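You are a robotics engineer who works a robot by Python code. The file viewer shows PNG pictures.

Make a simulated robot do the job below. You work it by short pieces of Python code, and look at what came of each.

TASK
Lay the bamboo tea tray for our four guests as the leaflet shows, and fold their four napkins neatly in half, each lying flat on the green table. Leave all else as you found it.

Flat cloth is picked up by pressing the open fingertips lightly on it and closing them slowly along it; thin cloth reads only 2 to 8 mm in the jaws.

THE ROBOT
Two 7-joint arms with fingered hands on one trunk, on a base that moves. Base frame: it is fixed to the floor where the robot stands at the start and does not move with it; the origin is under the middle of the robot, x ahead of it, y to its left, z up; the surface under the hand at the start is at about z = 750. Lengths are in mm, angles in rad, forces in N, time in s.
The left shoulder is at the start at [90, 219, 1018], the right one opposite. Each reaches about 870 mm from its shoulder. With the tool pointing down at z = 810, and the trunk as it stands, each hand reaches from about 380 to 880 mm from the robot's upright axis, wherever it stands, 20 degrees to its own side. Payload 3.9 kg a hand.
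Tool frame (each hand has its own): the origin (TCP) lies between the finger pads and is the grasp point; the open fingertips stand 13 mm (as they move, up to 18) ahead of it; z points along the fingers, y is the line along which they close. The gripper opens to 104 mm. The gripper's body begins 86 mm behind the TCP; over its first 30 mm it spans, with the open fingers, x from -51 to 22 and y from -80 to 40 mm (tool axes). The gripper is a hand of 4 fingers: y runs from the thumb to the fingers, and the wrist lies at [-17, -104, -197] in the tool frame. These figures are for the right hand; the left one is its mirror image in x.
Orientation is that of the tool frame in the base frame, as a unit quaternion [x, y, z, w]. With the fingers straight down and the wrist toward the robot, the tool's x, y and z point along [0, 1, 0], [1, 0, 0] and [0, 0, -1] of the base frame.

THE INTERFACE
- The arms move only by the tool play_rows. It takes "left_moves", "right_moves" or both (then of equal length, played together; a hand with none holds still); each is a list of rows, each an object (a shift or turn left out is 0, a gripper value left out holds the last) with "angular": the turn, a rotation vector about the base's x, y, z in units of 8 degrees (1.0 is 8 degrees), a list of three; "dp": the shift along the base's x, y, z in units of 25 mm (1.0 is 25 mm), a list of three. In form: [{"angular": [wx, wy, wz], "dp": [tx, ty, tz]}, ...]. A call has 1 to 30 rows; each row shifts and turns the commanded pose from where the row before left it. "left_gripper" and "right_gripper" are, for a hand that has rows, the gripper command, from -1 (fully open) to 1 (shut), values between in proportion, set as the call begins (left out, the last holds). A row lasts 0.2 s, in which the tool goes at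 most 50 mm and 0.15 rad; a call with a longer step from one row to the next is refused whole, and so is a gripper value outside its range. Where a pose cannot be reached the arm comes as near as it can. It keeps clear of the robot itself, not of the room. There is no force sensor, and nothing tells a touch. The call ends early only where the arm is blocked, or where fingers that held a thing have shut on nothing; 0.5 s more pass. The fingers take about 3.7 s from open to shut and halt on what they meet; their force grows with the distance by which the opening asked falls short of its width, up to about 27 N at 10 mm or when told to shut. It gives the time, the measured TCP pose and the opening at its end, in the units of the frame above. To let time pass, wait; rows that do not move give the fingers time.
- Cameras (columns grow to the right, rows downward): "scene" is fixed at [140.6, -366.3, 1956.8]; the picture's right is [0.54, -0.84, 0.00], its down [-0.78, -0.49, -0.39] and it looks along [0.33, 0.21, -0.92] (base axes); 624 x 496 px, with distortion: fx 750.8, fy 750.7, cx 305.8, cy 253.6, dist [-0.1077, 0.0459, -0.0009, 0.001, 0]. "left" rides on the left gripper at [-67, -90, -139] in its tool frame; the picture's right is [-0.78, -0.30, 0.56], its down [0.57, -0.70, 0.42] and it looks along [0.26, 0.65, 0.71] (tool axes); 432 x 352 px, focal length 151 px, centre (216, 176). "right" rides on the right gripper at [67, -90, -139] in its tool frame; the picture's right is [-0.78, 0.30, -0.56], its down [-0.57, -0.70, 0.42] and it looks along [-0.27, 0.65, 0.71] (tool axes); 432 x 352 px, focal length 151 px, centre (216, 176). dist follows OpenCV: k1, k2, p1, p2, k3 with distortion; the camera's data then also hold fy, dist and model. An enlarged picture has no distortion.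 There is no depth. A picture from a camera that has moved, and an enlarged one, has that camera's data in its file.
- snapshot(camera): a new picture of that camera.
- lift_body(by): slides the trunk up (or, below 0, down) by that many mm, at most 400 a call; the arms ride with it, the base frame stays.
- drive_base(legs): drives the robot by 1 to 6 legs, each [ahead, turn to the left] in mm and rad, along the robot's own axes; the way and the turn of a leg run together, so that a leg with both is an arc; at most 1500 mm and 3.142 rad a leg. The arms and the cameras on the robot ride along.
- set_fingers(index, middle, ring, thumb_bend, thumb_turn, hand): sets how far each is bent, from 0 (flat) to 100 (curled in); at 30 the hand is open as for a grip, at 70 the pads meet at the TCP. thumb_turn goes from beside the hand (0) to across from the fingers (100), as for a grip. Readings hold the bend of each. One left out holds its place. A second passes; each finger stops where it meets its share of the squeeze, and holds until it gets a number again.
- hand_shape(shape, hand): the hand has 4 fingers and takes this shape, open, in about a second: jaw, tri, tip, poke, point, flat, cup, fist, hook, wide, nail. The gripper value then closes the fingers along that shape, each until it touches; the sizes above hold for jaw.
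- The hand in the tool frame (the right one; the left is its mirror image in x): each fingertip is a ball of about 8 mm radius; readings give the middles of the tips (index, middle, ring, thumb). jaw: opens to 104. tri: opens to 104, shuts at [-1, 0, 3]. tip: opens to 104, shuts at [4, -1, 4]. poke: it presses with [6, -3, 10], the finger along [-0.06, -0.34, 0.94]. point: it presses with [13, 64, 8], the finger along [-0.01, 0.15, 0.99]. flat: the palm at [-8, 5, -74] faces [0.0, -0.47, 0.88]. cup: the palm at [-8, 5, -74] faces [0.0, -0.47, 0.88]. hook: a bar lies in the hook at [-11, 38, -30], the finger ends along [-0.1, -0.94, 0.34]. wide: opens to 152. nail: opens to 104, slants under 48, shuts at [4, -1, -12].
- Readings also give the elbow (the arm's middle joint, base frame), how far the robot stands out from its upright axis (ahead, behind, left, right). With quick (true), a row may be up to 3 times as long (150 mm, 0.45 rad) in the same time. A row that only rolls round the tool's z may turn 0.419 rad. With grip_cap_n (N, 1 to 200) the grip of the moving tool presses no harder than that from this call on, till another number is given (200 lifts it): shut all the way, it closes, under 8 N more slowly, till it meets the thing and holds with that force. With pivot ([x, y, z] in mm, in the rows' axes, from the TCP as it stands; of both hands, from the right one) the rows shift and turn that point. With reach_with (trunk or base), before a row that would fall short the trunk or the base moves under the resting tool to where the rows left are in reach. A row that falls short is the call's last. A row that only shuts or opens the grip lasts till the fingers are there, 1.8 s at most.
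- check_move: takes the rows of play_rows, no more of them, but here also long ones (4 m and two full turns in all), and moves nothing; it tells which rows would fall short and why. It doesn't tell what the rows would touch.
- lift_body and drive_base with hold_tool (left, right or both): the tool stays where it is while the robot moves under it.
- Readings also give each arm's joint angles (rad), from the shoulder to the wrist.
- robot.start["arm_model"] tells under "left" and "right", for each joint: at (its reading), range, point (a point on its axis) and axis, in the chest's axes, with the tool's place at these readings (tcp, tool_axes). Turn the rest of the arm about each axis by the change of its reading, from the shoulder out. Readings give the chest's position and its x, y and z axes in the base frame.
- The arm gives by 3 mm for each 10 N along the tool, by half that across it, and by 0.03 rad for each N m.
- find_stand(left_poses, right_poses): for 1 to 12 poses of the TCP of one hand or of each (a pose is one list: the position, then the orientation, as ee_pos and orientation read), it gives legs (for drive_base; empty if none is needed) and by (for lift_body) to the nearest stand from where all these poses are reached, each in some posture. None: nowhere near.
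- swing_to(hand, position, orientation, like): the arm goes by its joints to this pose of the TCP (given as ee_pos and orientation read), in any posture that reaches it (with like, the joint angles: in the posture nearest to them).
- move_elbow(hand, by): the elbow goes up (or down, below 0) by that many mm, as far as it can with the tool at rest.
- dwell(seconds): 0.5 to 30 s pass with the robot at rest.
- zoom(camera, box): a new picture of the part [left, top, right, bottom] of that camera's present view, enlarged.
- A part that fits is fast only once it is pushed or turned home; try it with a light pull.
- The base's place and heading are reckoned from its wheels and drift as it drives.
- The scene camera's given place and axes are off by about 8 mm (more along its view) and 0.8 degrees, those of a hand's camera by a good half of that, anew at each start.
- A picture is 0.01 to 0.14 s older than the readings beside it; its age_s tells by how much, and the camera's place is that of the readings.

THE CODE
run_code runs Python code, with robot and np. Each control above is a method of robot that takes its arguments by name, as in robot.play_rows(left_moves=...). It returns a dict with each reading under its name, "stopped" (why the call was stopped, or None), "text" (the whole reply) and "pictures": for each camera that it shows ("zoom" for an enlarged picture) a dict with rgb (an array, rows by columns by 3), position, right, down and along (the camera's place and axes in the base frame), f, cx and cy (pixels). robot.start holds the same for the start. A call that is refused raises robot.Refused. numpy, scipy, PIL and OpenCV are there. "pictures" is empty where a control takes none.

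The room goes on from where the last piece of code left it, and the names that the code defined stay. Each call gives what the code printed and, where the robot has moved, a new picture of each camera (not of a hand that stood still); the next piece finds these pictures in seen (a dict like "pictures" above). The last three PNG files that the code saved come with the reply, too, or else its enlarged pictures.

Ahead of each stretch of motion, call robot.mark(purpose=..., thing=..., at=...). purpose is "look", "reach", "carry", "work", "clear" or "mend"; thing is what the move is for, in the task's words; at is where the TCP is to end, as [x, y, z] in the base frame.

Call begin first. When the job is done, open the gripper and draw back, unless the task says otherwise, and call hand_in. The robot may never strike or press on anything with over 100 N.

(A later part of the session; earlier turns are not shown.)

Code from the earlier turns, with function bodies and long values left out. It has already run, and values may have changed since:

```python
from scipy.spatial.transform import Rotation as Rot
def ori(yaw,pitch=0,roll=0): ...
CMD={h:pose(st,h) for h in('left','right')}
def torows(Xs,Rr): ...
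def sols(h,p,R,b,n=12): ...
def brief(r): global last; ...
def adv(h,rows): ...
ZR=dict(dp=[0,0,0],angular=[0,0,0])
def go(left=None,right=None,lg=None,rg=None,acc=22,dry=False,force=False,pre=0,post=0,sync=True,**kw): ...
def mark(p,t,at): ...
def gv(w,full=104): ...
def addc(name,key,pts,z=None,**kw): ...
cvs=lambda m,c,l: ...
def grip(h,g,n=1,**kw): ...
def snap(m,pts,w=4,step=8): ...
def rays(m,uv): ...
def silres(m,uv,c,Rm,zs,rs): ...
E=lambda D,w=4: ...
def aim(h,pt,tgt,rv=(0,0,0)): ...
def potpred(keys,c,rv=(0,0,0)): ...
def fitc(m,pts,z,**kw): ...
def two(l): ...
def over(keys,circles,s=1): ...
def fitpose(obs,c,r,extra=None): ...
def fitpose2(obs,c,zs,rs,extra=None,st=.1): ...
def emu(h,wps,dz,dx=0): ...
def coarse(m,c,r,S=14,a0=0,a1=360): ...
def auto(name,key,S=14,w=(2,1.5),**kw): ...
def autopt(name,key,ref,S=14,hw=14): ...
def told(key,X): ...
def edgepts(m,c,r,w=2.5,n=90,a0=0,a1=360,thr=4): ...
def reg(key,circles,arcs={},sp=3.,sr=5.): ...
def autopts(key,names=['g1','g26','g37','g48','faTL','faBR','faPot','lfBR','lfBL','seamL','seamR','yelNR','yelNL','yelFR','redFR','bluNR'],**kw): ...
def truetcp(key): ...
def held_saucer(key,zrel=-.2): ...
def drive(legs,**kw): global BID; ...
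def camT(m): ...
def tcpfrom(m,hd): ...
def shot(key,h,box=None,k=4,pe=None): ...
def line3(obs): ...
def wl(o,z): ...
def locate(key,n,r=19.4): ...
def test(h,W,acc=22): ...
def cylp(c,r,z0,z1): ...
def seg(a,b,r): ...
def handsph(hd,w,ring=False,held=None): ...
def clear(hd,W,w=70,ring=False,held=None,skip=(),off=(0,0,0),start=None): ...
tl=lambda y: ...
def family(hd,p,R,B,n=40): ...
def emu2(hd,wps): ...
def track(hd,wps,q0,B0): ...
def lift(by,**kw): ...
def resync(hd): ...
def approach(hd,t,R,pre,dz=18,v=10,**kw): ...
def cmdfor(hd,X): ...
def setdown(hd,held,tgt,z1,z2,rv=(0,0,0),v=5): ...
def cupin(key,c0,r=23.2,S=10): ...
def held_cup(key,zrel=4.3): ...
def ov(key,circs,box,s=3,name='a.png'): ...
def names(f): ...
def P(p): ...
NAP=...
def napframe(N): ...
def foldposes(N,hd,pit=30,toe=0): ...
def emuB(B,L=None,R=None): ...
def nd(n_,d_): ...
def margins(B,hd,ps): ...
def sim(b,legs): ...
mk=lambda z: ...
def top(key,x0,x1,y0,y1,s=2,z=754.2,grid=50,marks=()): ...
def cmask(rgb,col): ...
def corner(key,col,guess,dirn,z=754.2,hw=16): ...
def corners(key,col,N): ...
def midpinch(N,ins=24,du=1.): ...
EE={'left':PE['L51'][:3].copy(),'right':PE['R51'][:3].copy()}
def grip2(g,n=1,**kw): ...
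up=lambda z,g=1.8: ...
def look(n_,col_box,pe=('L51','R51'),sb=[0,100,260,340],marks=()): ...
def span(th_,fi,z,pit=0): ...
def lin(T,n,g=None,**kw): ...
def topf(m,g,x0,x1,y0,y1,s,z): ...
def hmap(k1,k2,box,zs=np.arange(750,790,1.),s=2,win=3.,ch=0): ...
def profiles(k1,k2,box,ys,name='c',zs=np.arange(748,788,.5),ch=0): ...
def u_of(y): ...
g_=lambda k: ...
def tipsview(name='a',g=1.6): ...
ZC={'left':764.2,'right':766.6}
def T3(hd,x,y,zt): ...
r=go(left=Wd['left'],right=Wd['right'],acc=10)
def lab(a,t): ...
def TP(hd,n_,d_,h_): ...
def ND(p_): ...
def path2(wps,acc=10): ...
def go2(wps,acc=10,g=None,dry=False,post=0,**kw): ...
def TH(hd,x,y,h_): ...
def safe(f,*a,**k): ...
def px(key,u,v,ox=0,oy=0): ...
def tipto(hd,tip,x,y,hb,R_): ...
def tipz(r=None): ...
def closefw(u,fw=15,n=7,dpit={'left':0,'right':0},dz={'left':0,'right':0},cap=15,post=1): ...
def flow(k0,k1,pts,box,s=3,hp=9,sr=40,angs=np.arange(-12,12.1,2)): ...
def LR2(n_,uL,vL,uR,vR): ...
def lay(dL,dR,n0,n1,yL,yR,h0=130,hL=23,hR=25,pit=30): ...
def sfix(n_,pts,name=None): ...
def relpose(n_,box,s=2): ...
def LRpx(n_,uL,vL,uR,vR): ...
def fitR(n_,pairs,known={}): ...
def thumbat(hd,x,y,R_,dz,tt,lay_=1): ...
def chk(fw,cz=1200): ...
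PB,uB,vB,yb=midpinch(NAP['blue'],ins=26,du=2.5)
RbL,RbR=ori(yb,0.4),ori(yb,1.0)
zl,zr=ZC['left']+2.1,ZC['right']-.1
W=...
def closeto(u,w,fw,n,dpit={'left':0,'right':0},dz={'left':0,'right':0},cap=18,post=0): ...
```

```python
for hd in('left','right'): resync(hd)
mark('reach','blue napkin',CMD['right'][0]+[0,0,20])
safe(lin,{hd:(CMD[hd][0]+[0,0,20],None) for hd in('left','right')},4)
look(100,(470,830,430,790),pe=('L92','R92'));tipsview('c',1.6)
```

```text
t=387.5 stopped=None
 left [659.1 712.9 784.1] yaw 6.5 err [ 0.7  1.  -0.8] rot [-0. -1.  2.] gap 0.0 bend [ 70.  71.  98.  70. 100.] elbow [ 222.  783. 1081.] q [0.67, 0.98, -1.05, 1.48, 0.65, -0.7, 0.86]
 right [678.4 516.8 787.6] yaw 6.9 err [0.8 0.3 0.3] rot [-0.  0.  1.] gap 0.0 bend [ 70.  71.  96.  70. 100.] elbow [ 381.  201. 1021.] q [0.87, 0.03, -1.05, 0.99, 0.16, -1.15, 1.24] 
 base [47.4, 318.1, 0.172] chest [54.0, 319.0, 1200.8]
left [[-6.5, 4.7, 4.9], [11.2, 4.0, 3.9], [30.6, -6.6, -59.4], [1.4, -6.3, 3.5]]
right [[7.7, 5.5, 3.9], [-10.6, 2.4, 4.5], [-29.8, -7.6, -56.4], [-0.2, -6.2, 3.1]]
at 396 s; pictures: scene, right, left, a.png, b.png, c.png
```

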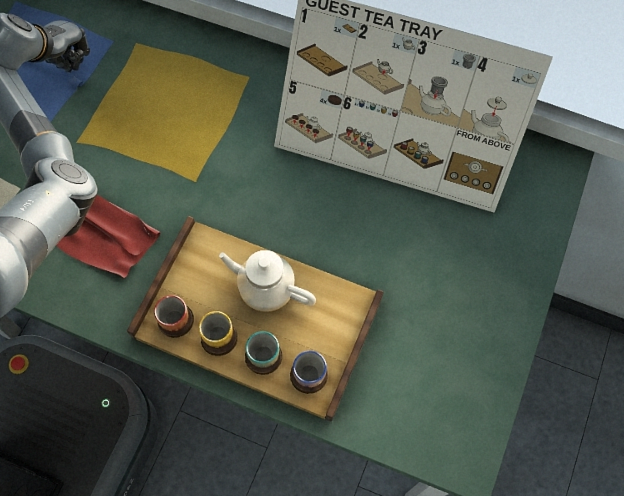

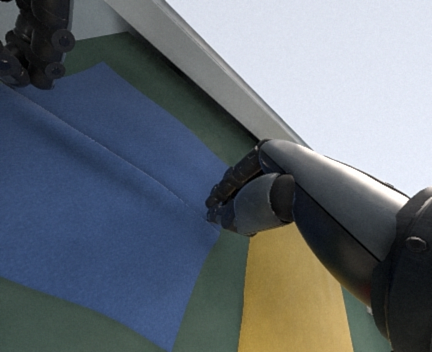

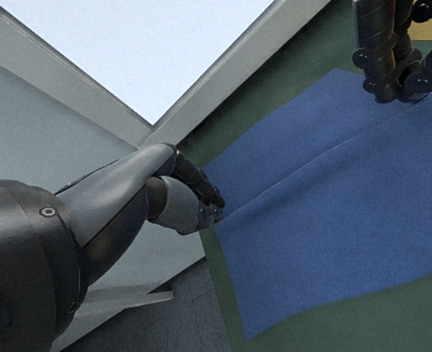

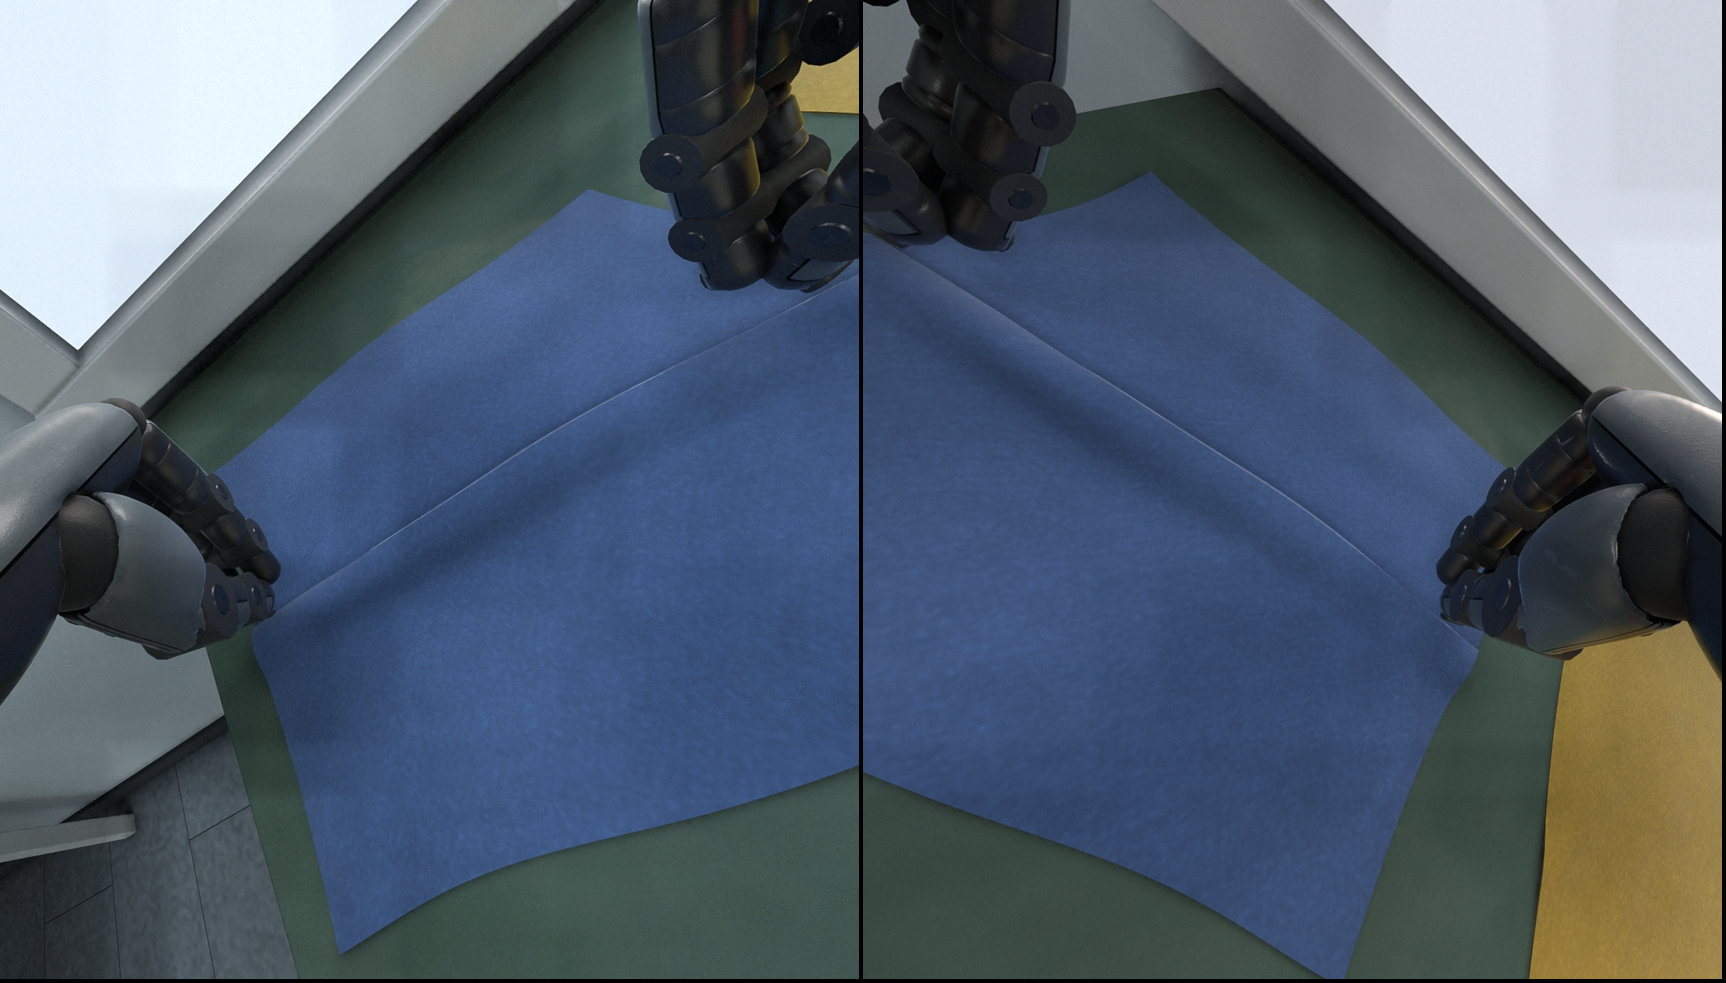

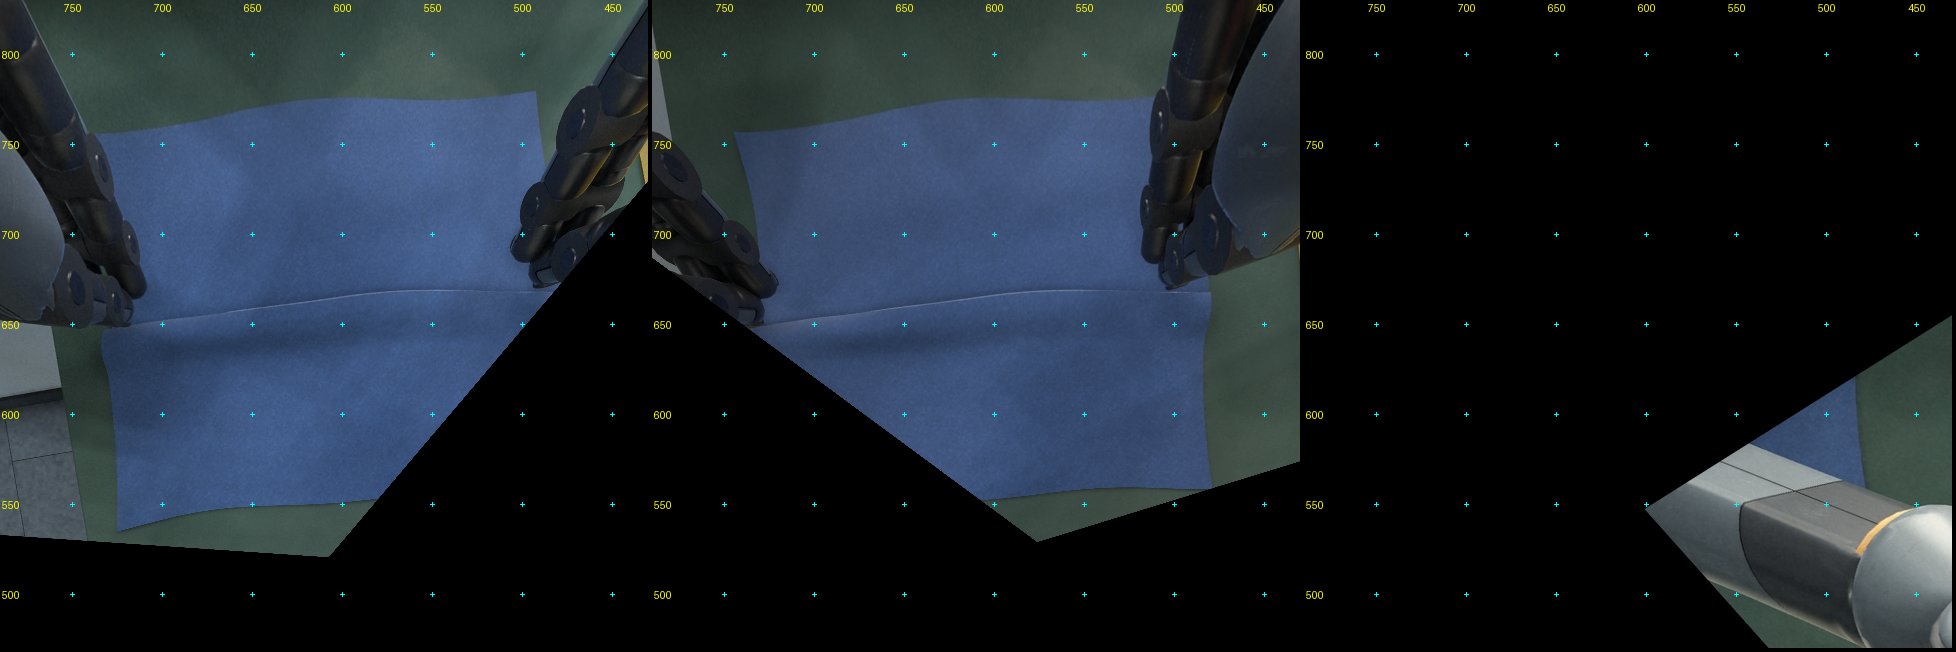

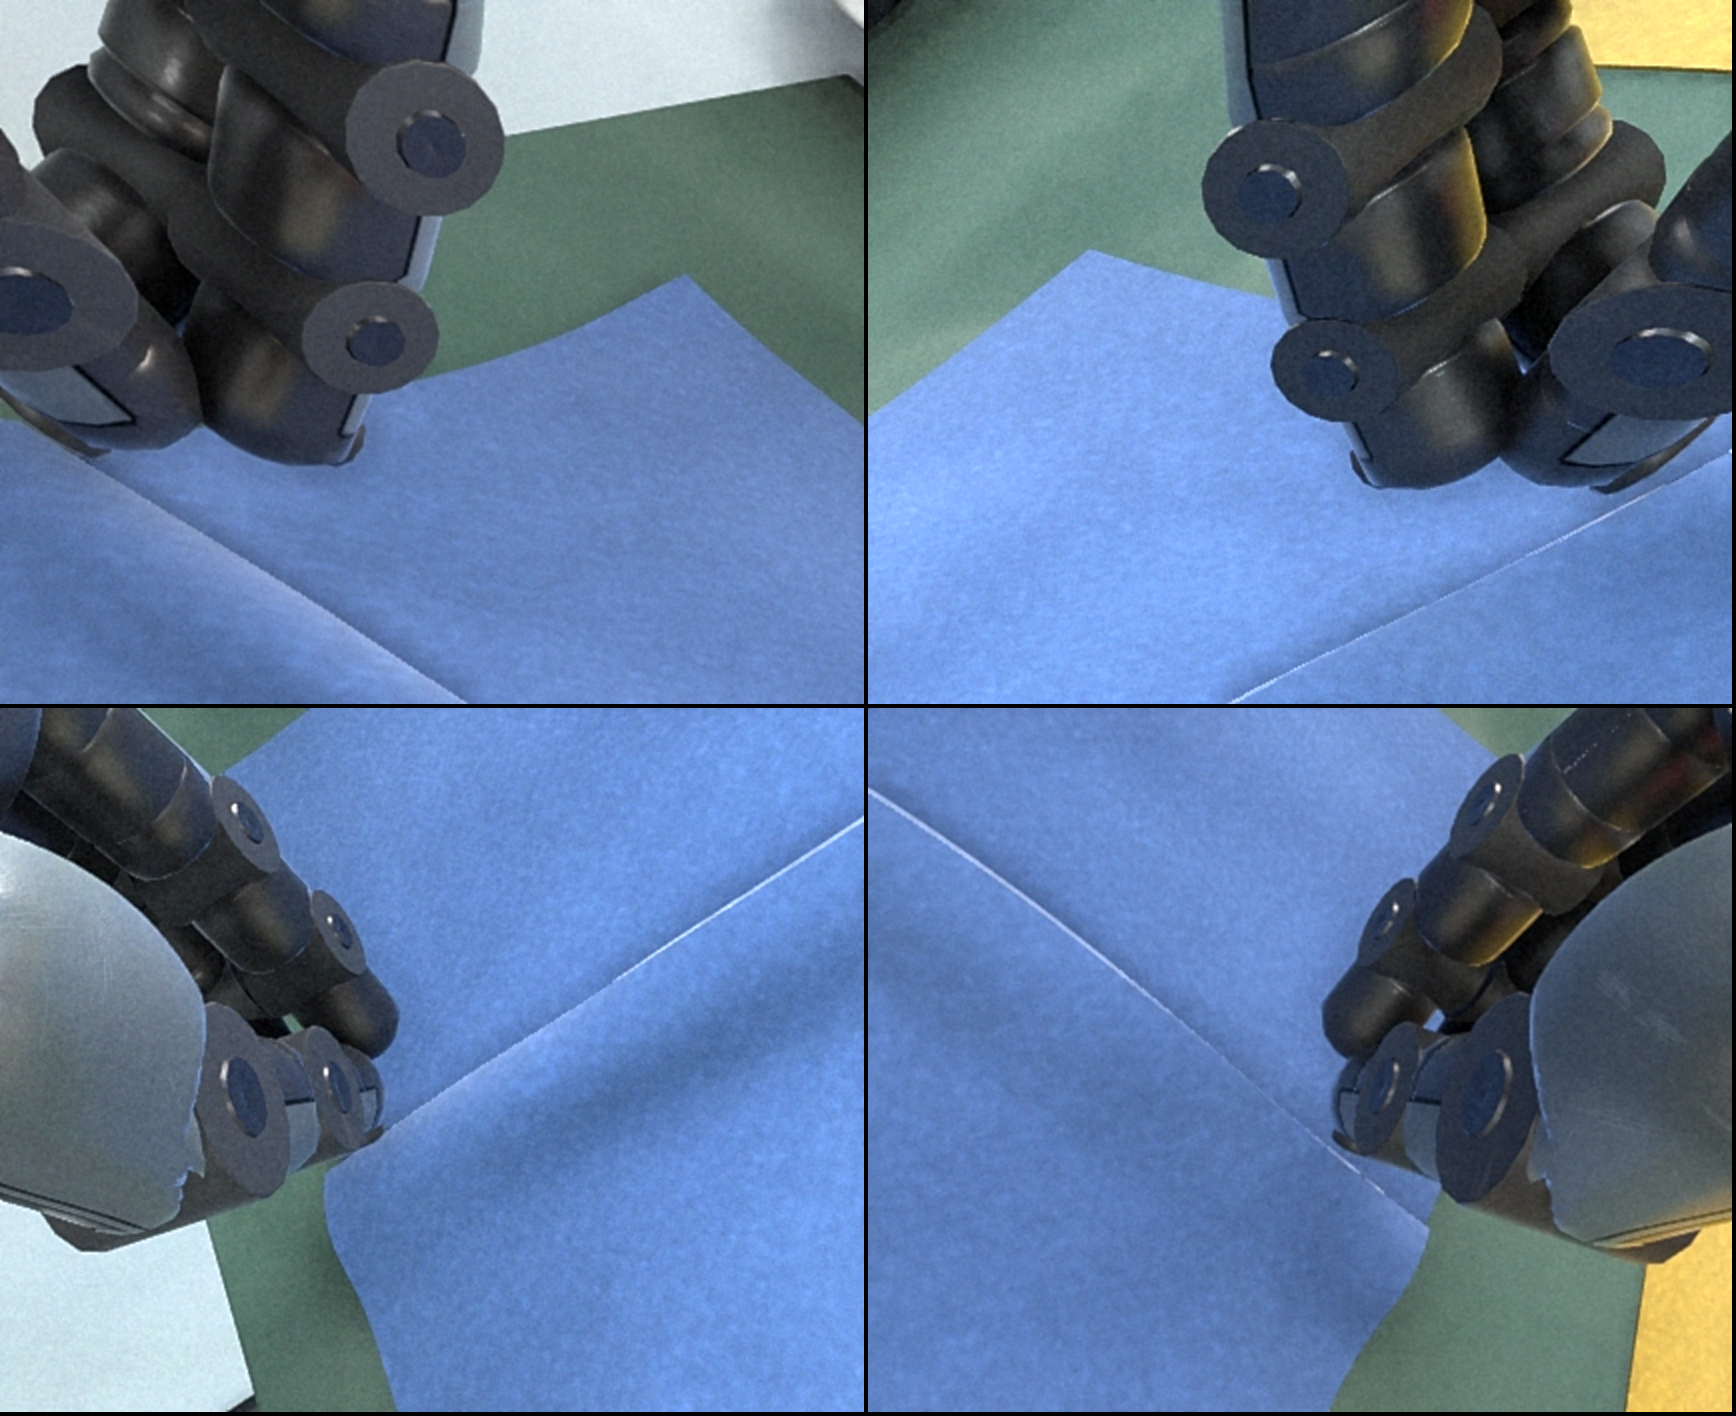

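```python
RbL,RbR=ori(6.4,0.5),ori(6.0,0.5)
vL=np.array([633.5,706.0]);vR=np.array([649.5,510.5]);u2=uB[:2]
zl,zr=763.2,764.6
W=[(T3('left',*(vL+9.5*u2),zl+14),RbL,T3('right',*(vR+9.5*u2),zr+14),RbR,4,2),
   (T3('left',*(vL+9.5*u2),zl+5),RbL,T3('right',*(vR+9.5*u2),zr+5),RbR,7,0),
   (T3('left',*(vL+9.5*u2),zl),RbL,T3('right',*(vR+9.5*u2),zr),RbR,3.5,0)]
mark('mend','blue napkin',W[-1][2])
safe(go2,W,acc=10,g=gv(19));tipz()
closeto(uB,34,-7,3,cap=18)
look(101,(470,830,430,790),pe=('L92','R92'));tipsview('c',1.6)
```

```text
7 rows; hand distance 196.2..196.7 
t=397.9 stopped=None
 left [653.  710.7 763.6] yaw 6.5 err [0.5 0.  0.4] rot [-0. -3.  1.] gap 19.2 bend [ 63.  63.  95.  62. 100.] elbow [ 219.  778. 1070.] q [0.64, 0.95, -1.05, 1.45, 0.61, -0.67, 0.87]
 right [668.  515.9 766.5] yaw 6.0 err [0.1 0.4 1.9] rot [-2.  2. -0.] gap 19.4 bend [ 63.  63.  95.  63. 100.] elbow [ 373.  203. 1014.] q [0.84, 0.01, -1.07, 0.96, 0.12, -1.12, 1.29] 
 base [47.4, 318.1, 0.172] chest [53.1, 318.5, 1200.9]
left tips(index,middle,thumb) true [[661.7, 701.1, 761.4], [659.1, 720.1, 761.6], [625.5, 705.7, 762.1]]
right tips(index,middle,thumb) true [[676.2, 521.9, 763.1], [677.9, 502.5, 762.5], [641.6, 509.8, 764.1]]
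t=399.0 stopped=None
 left [646.4 710.1 763.4] yaw 6.5 err [0.8 0.2 0.2] rot [-0. -3.  1.] gap 38.9 bend [ 56.  57.  95.  53. 100.] elbow [ 213.  781. 1070.] q [0.62, 0.96, -1.04, 1.48, 0.59, -0.68, 0.89]
 right [660.9 514.9 766. ] yaw 5.9 err [-0.1  0.2  1.4] rot [-2. -1. -1.] gap 35.1 bend [ 56.  59.  96.  57. 100.] elbow [ 371.  197. 1009.] q [0.82, 0.02, -1.07, 1.0, 0.1, -1.14, 1.3] 
 base [47.4, 318.1, 0.172] chest [53.6, 318.6, 1200.8]
left tips(index,middle,thumb) true [[663.2, 700.7, 761.5], [661.0, 720.5, 762.1], [606.8, 702.5, 762.1]]
right tips(index,middle,thumb) true [[677.0, 522.4, 762.1], [676.4, 502.2, 763.5], [629.9, 509.4, 763.5]]
at 399 s; pictures: scene, right, left, a.png, b.png, c.png
```

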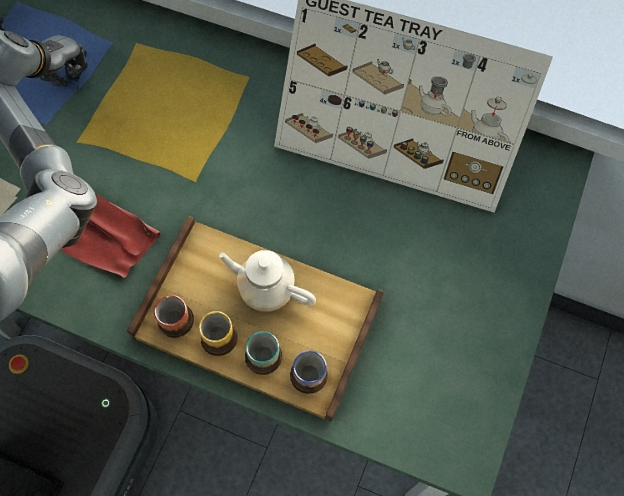

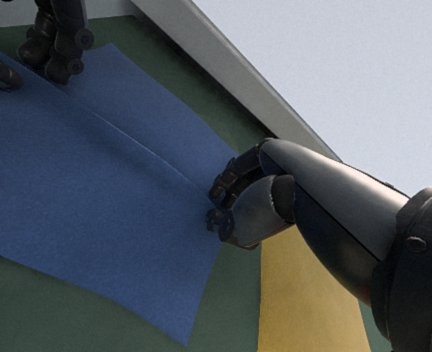

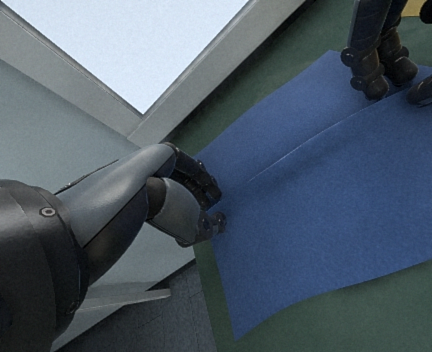

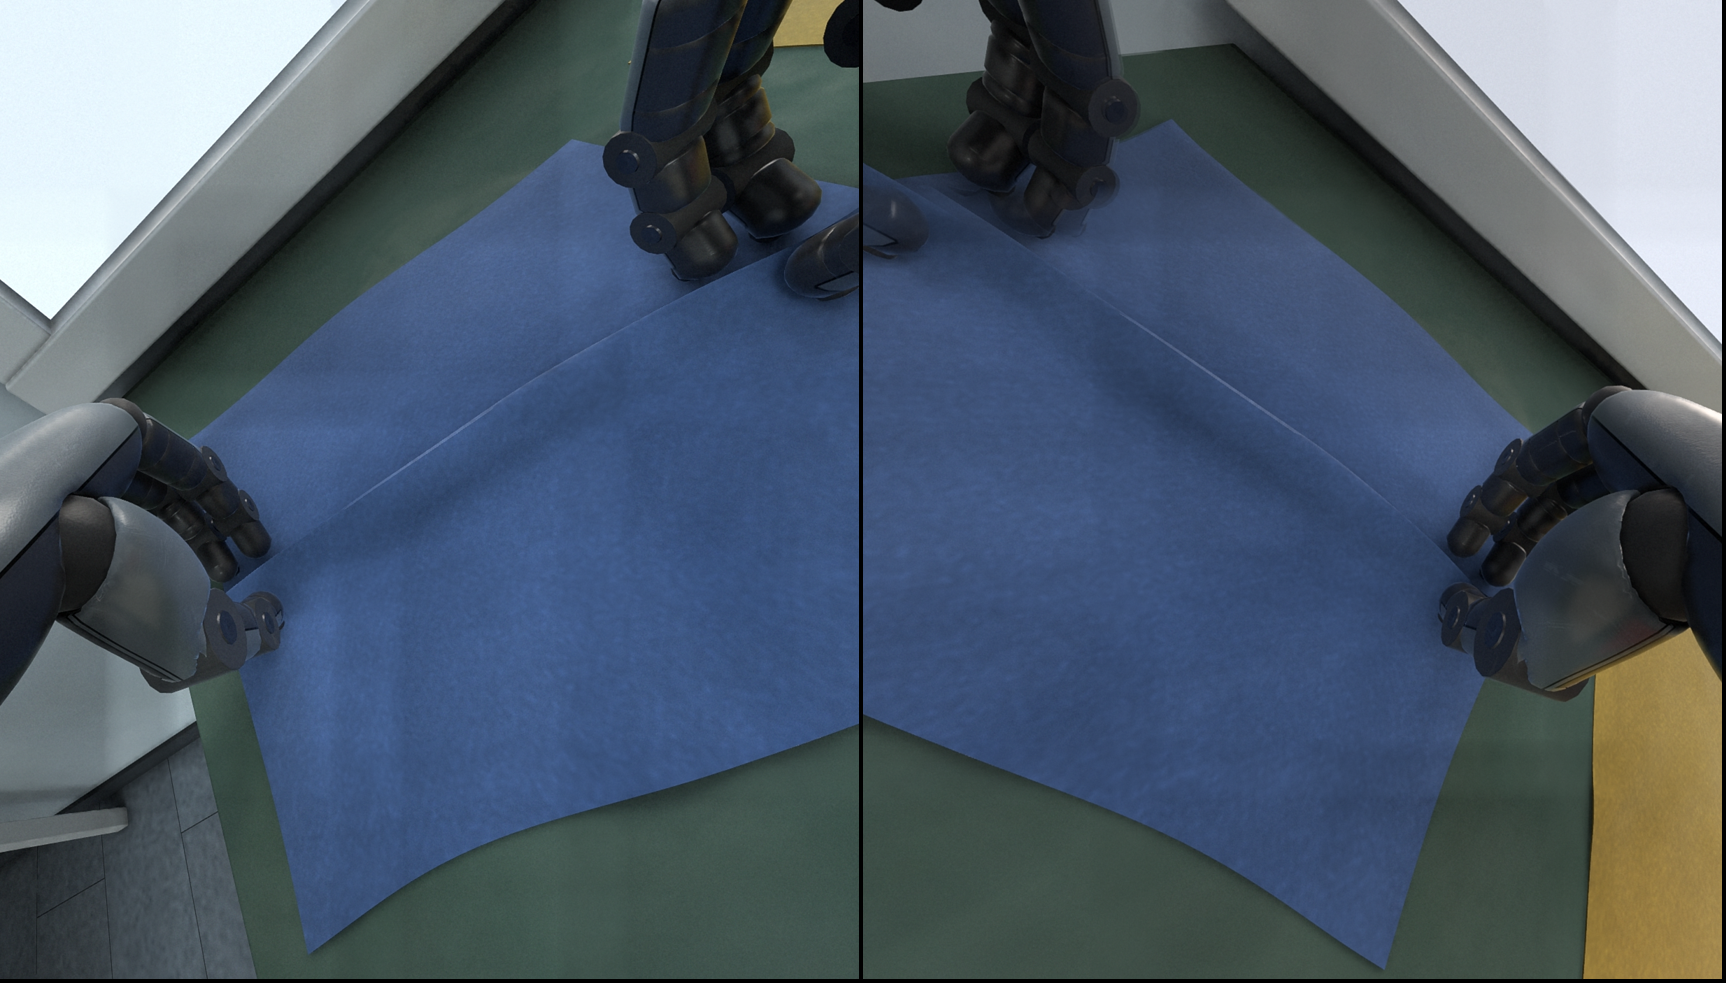

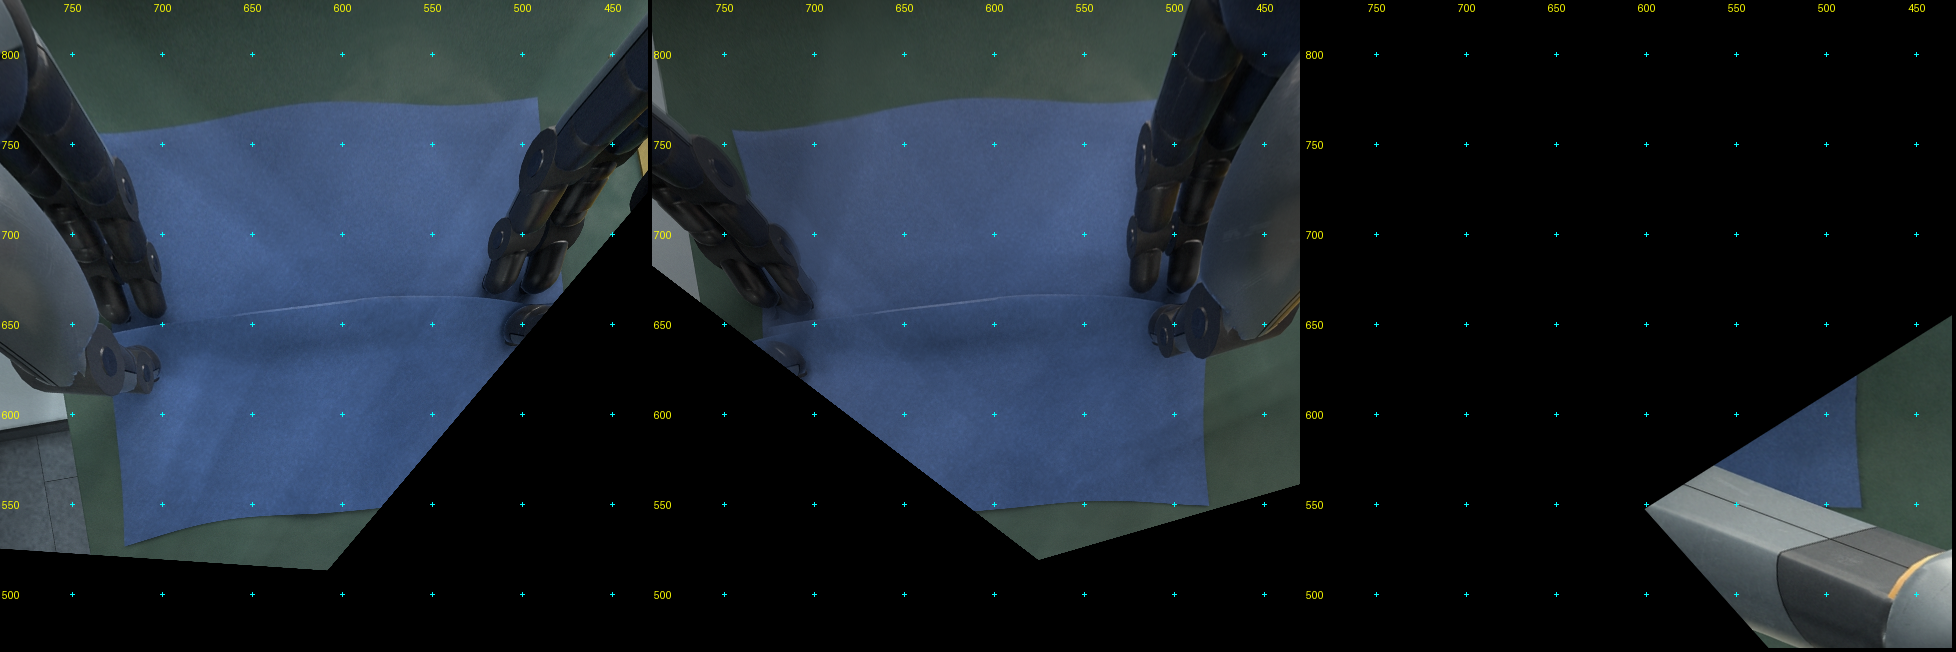

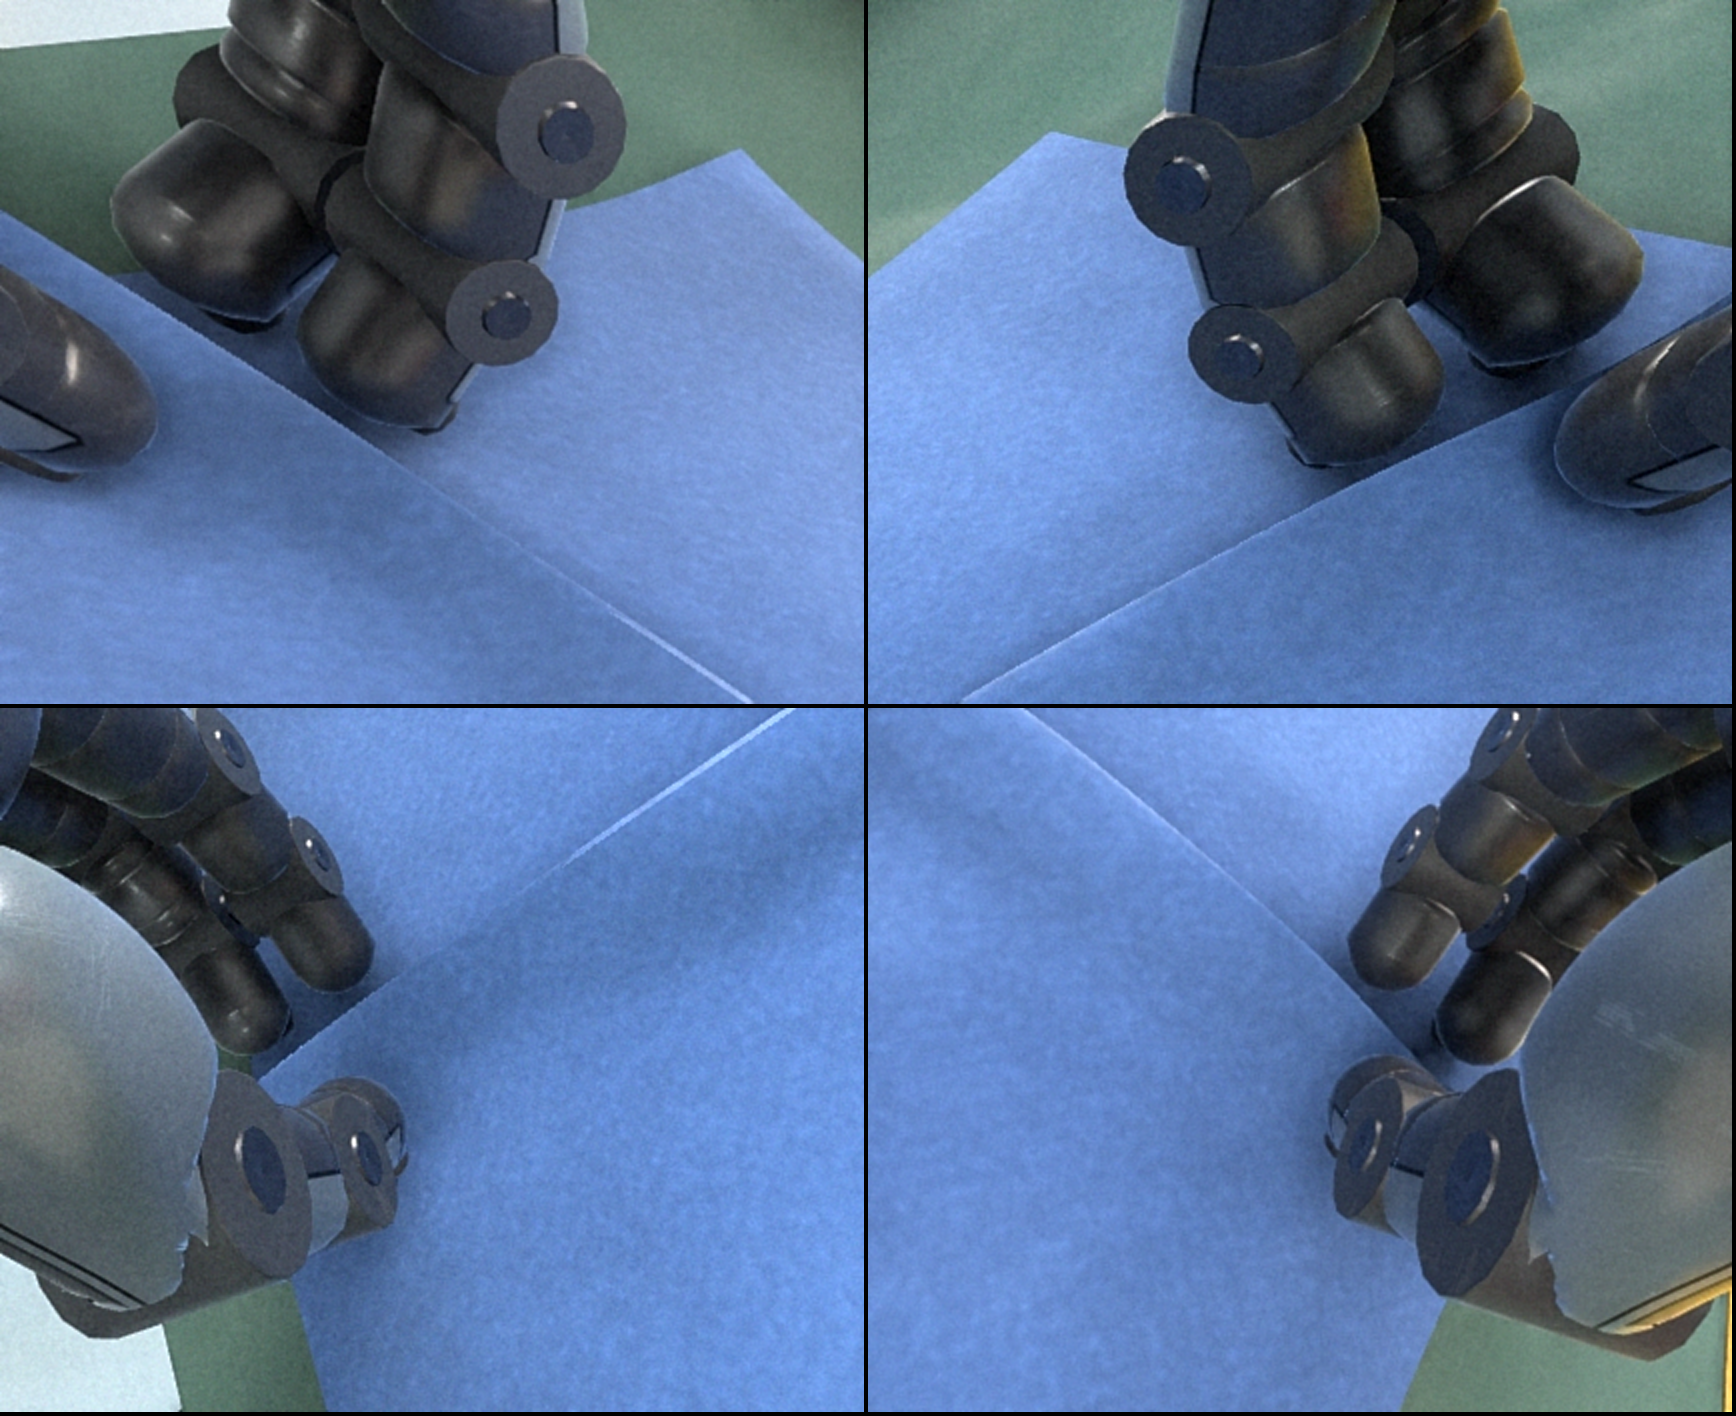

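```python
r=robot.snapshot(camera='scene');tipz(r);print(r['left_finger_gap'],r['right_finger_gap'],r['left_bend'],r['right_bend'])
closeto(uB,0,{'left':3,'right':3},3,cap=18,post=2)
look(102,(470,830,430,790),pe=('L92','R92'));tipsview('c',1.6)
```

```text
Traceback (most recent call last):
  File "code195", line 1, in <module>
    r=robot.snapshot(camera='scene');tipz(r);print(r['left_finger_gap'],r['right_finger_gap'],r['left_bend'],r['right_bend'])
                                     ~~~~^^^
  File "code170", line 4, in tipz
    p_,R_=pose(r,hd);T_=np.array(r[hd+'_fingertips'])[[0,1,3]]
          ~~~~^^^^^^
  File "code7", line 2, in pose
    def pose(r,h): return np.array(r[h+'_ee_pos'],float),Rot.from_quat(r[h+'_orientation'])
                                   ~^^^^^^^^^^^^^
KeyError: 'left_ee_pos'
at 399 s; pictures: none, as the robot has not moved
```

```python
closeto(uB,0,{'left':3,'right':3},3,cap=18,post=2)
look(102,(470,830,430,790),pe=('L92','R92'));tipsview('c',1.6)
```

```text
t=400.8 stopped=None
 left [648.9 710.5 762.9] yaw 6.5 err [ 0.3  0.3 -0.3] rot [-1.  0.  1.] gap 4.5 bend [ 70.  72. 100.  73. 100.] elbow [ 216.  780. 1070.] q [0.62, 0.96, -1.05, 1.46, 0.6, -0.68, 0.88]
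 right [664.2 515.4 765.4] yaw 5.9 err [0.2 0.4 0.8] rot [-2.  2. -1.] gap 5.2 bend [ 70.  72. 100.  73. 100.] elbow [ 372.  200. 1011.] q [0.83, 0.02, -1.07, 0.98, 0.11, -1.13, 1.29] 
 base [47.4, 318.1, 0.172] chest [53.6, 318.7, 1200.8]
left tips(index,middle,thumb) true [[648.2, 700.5, 761.7], [640.0, 718.4, 764.6], [639.6, 705.9, 766.2]]
right tips(index,middle,thumb) true [[664.6, 521.0, 763.1], [660.8, 500.9, 765.0], [657.4, 512.9, 767.5]]
at 401 s; pictures: scene, right, left, a.png, b.png, c.png
```

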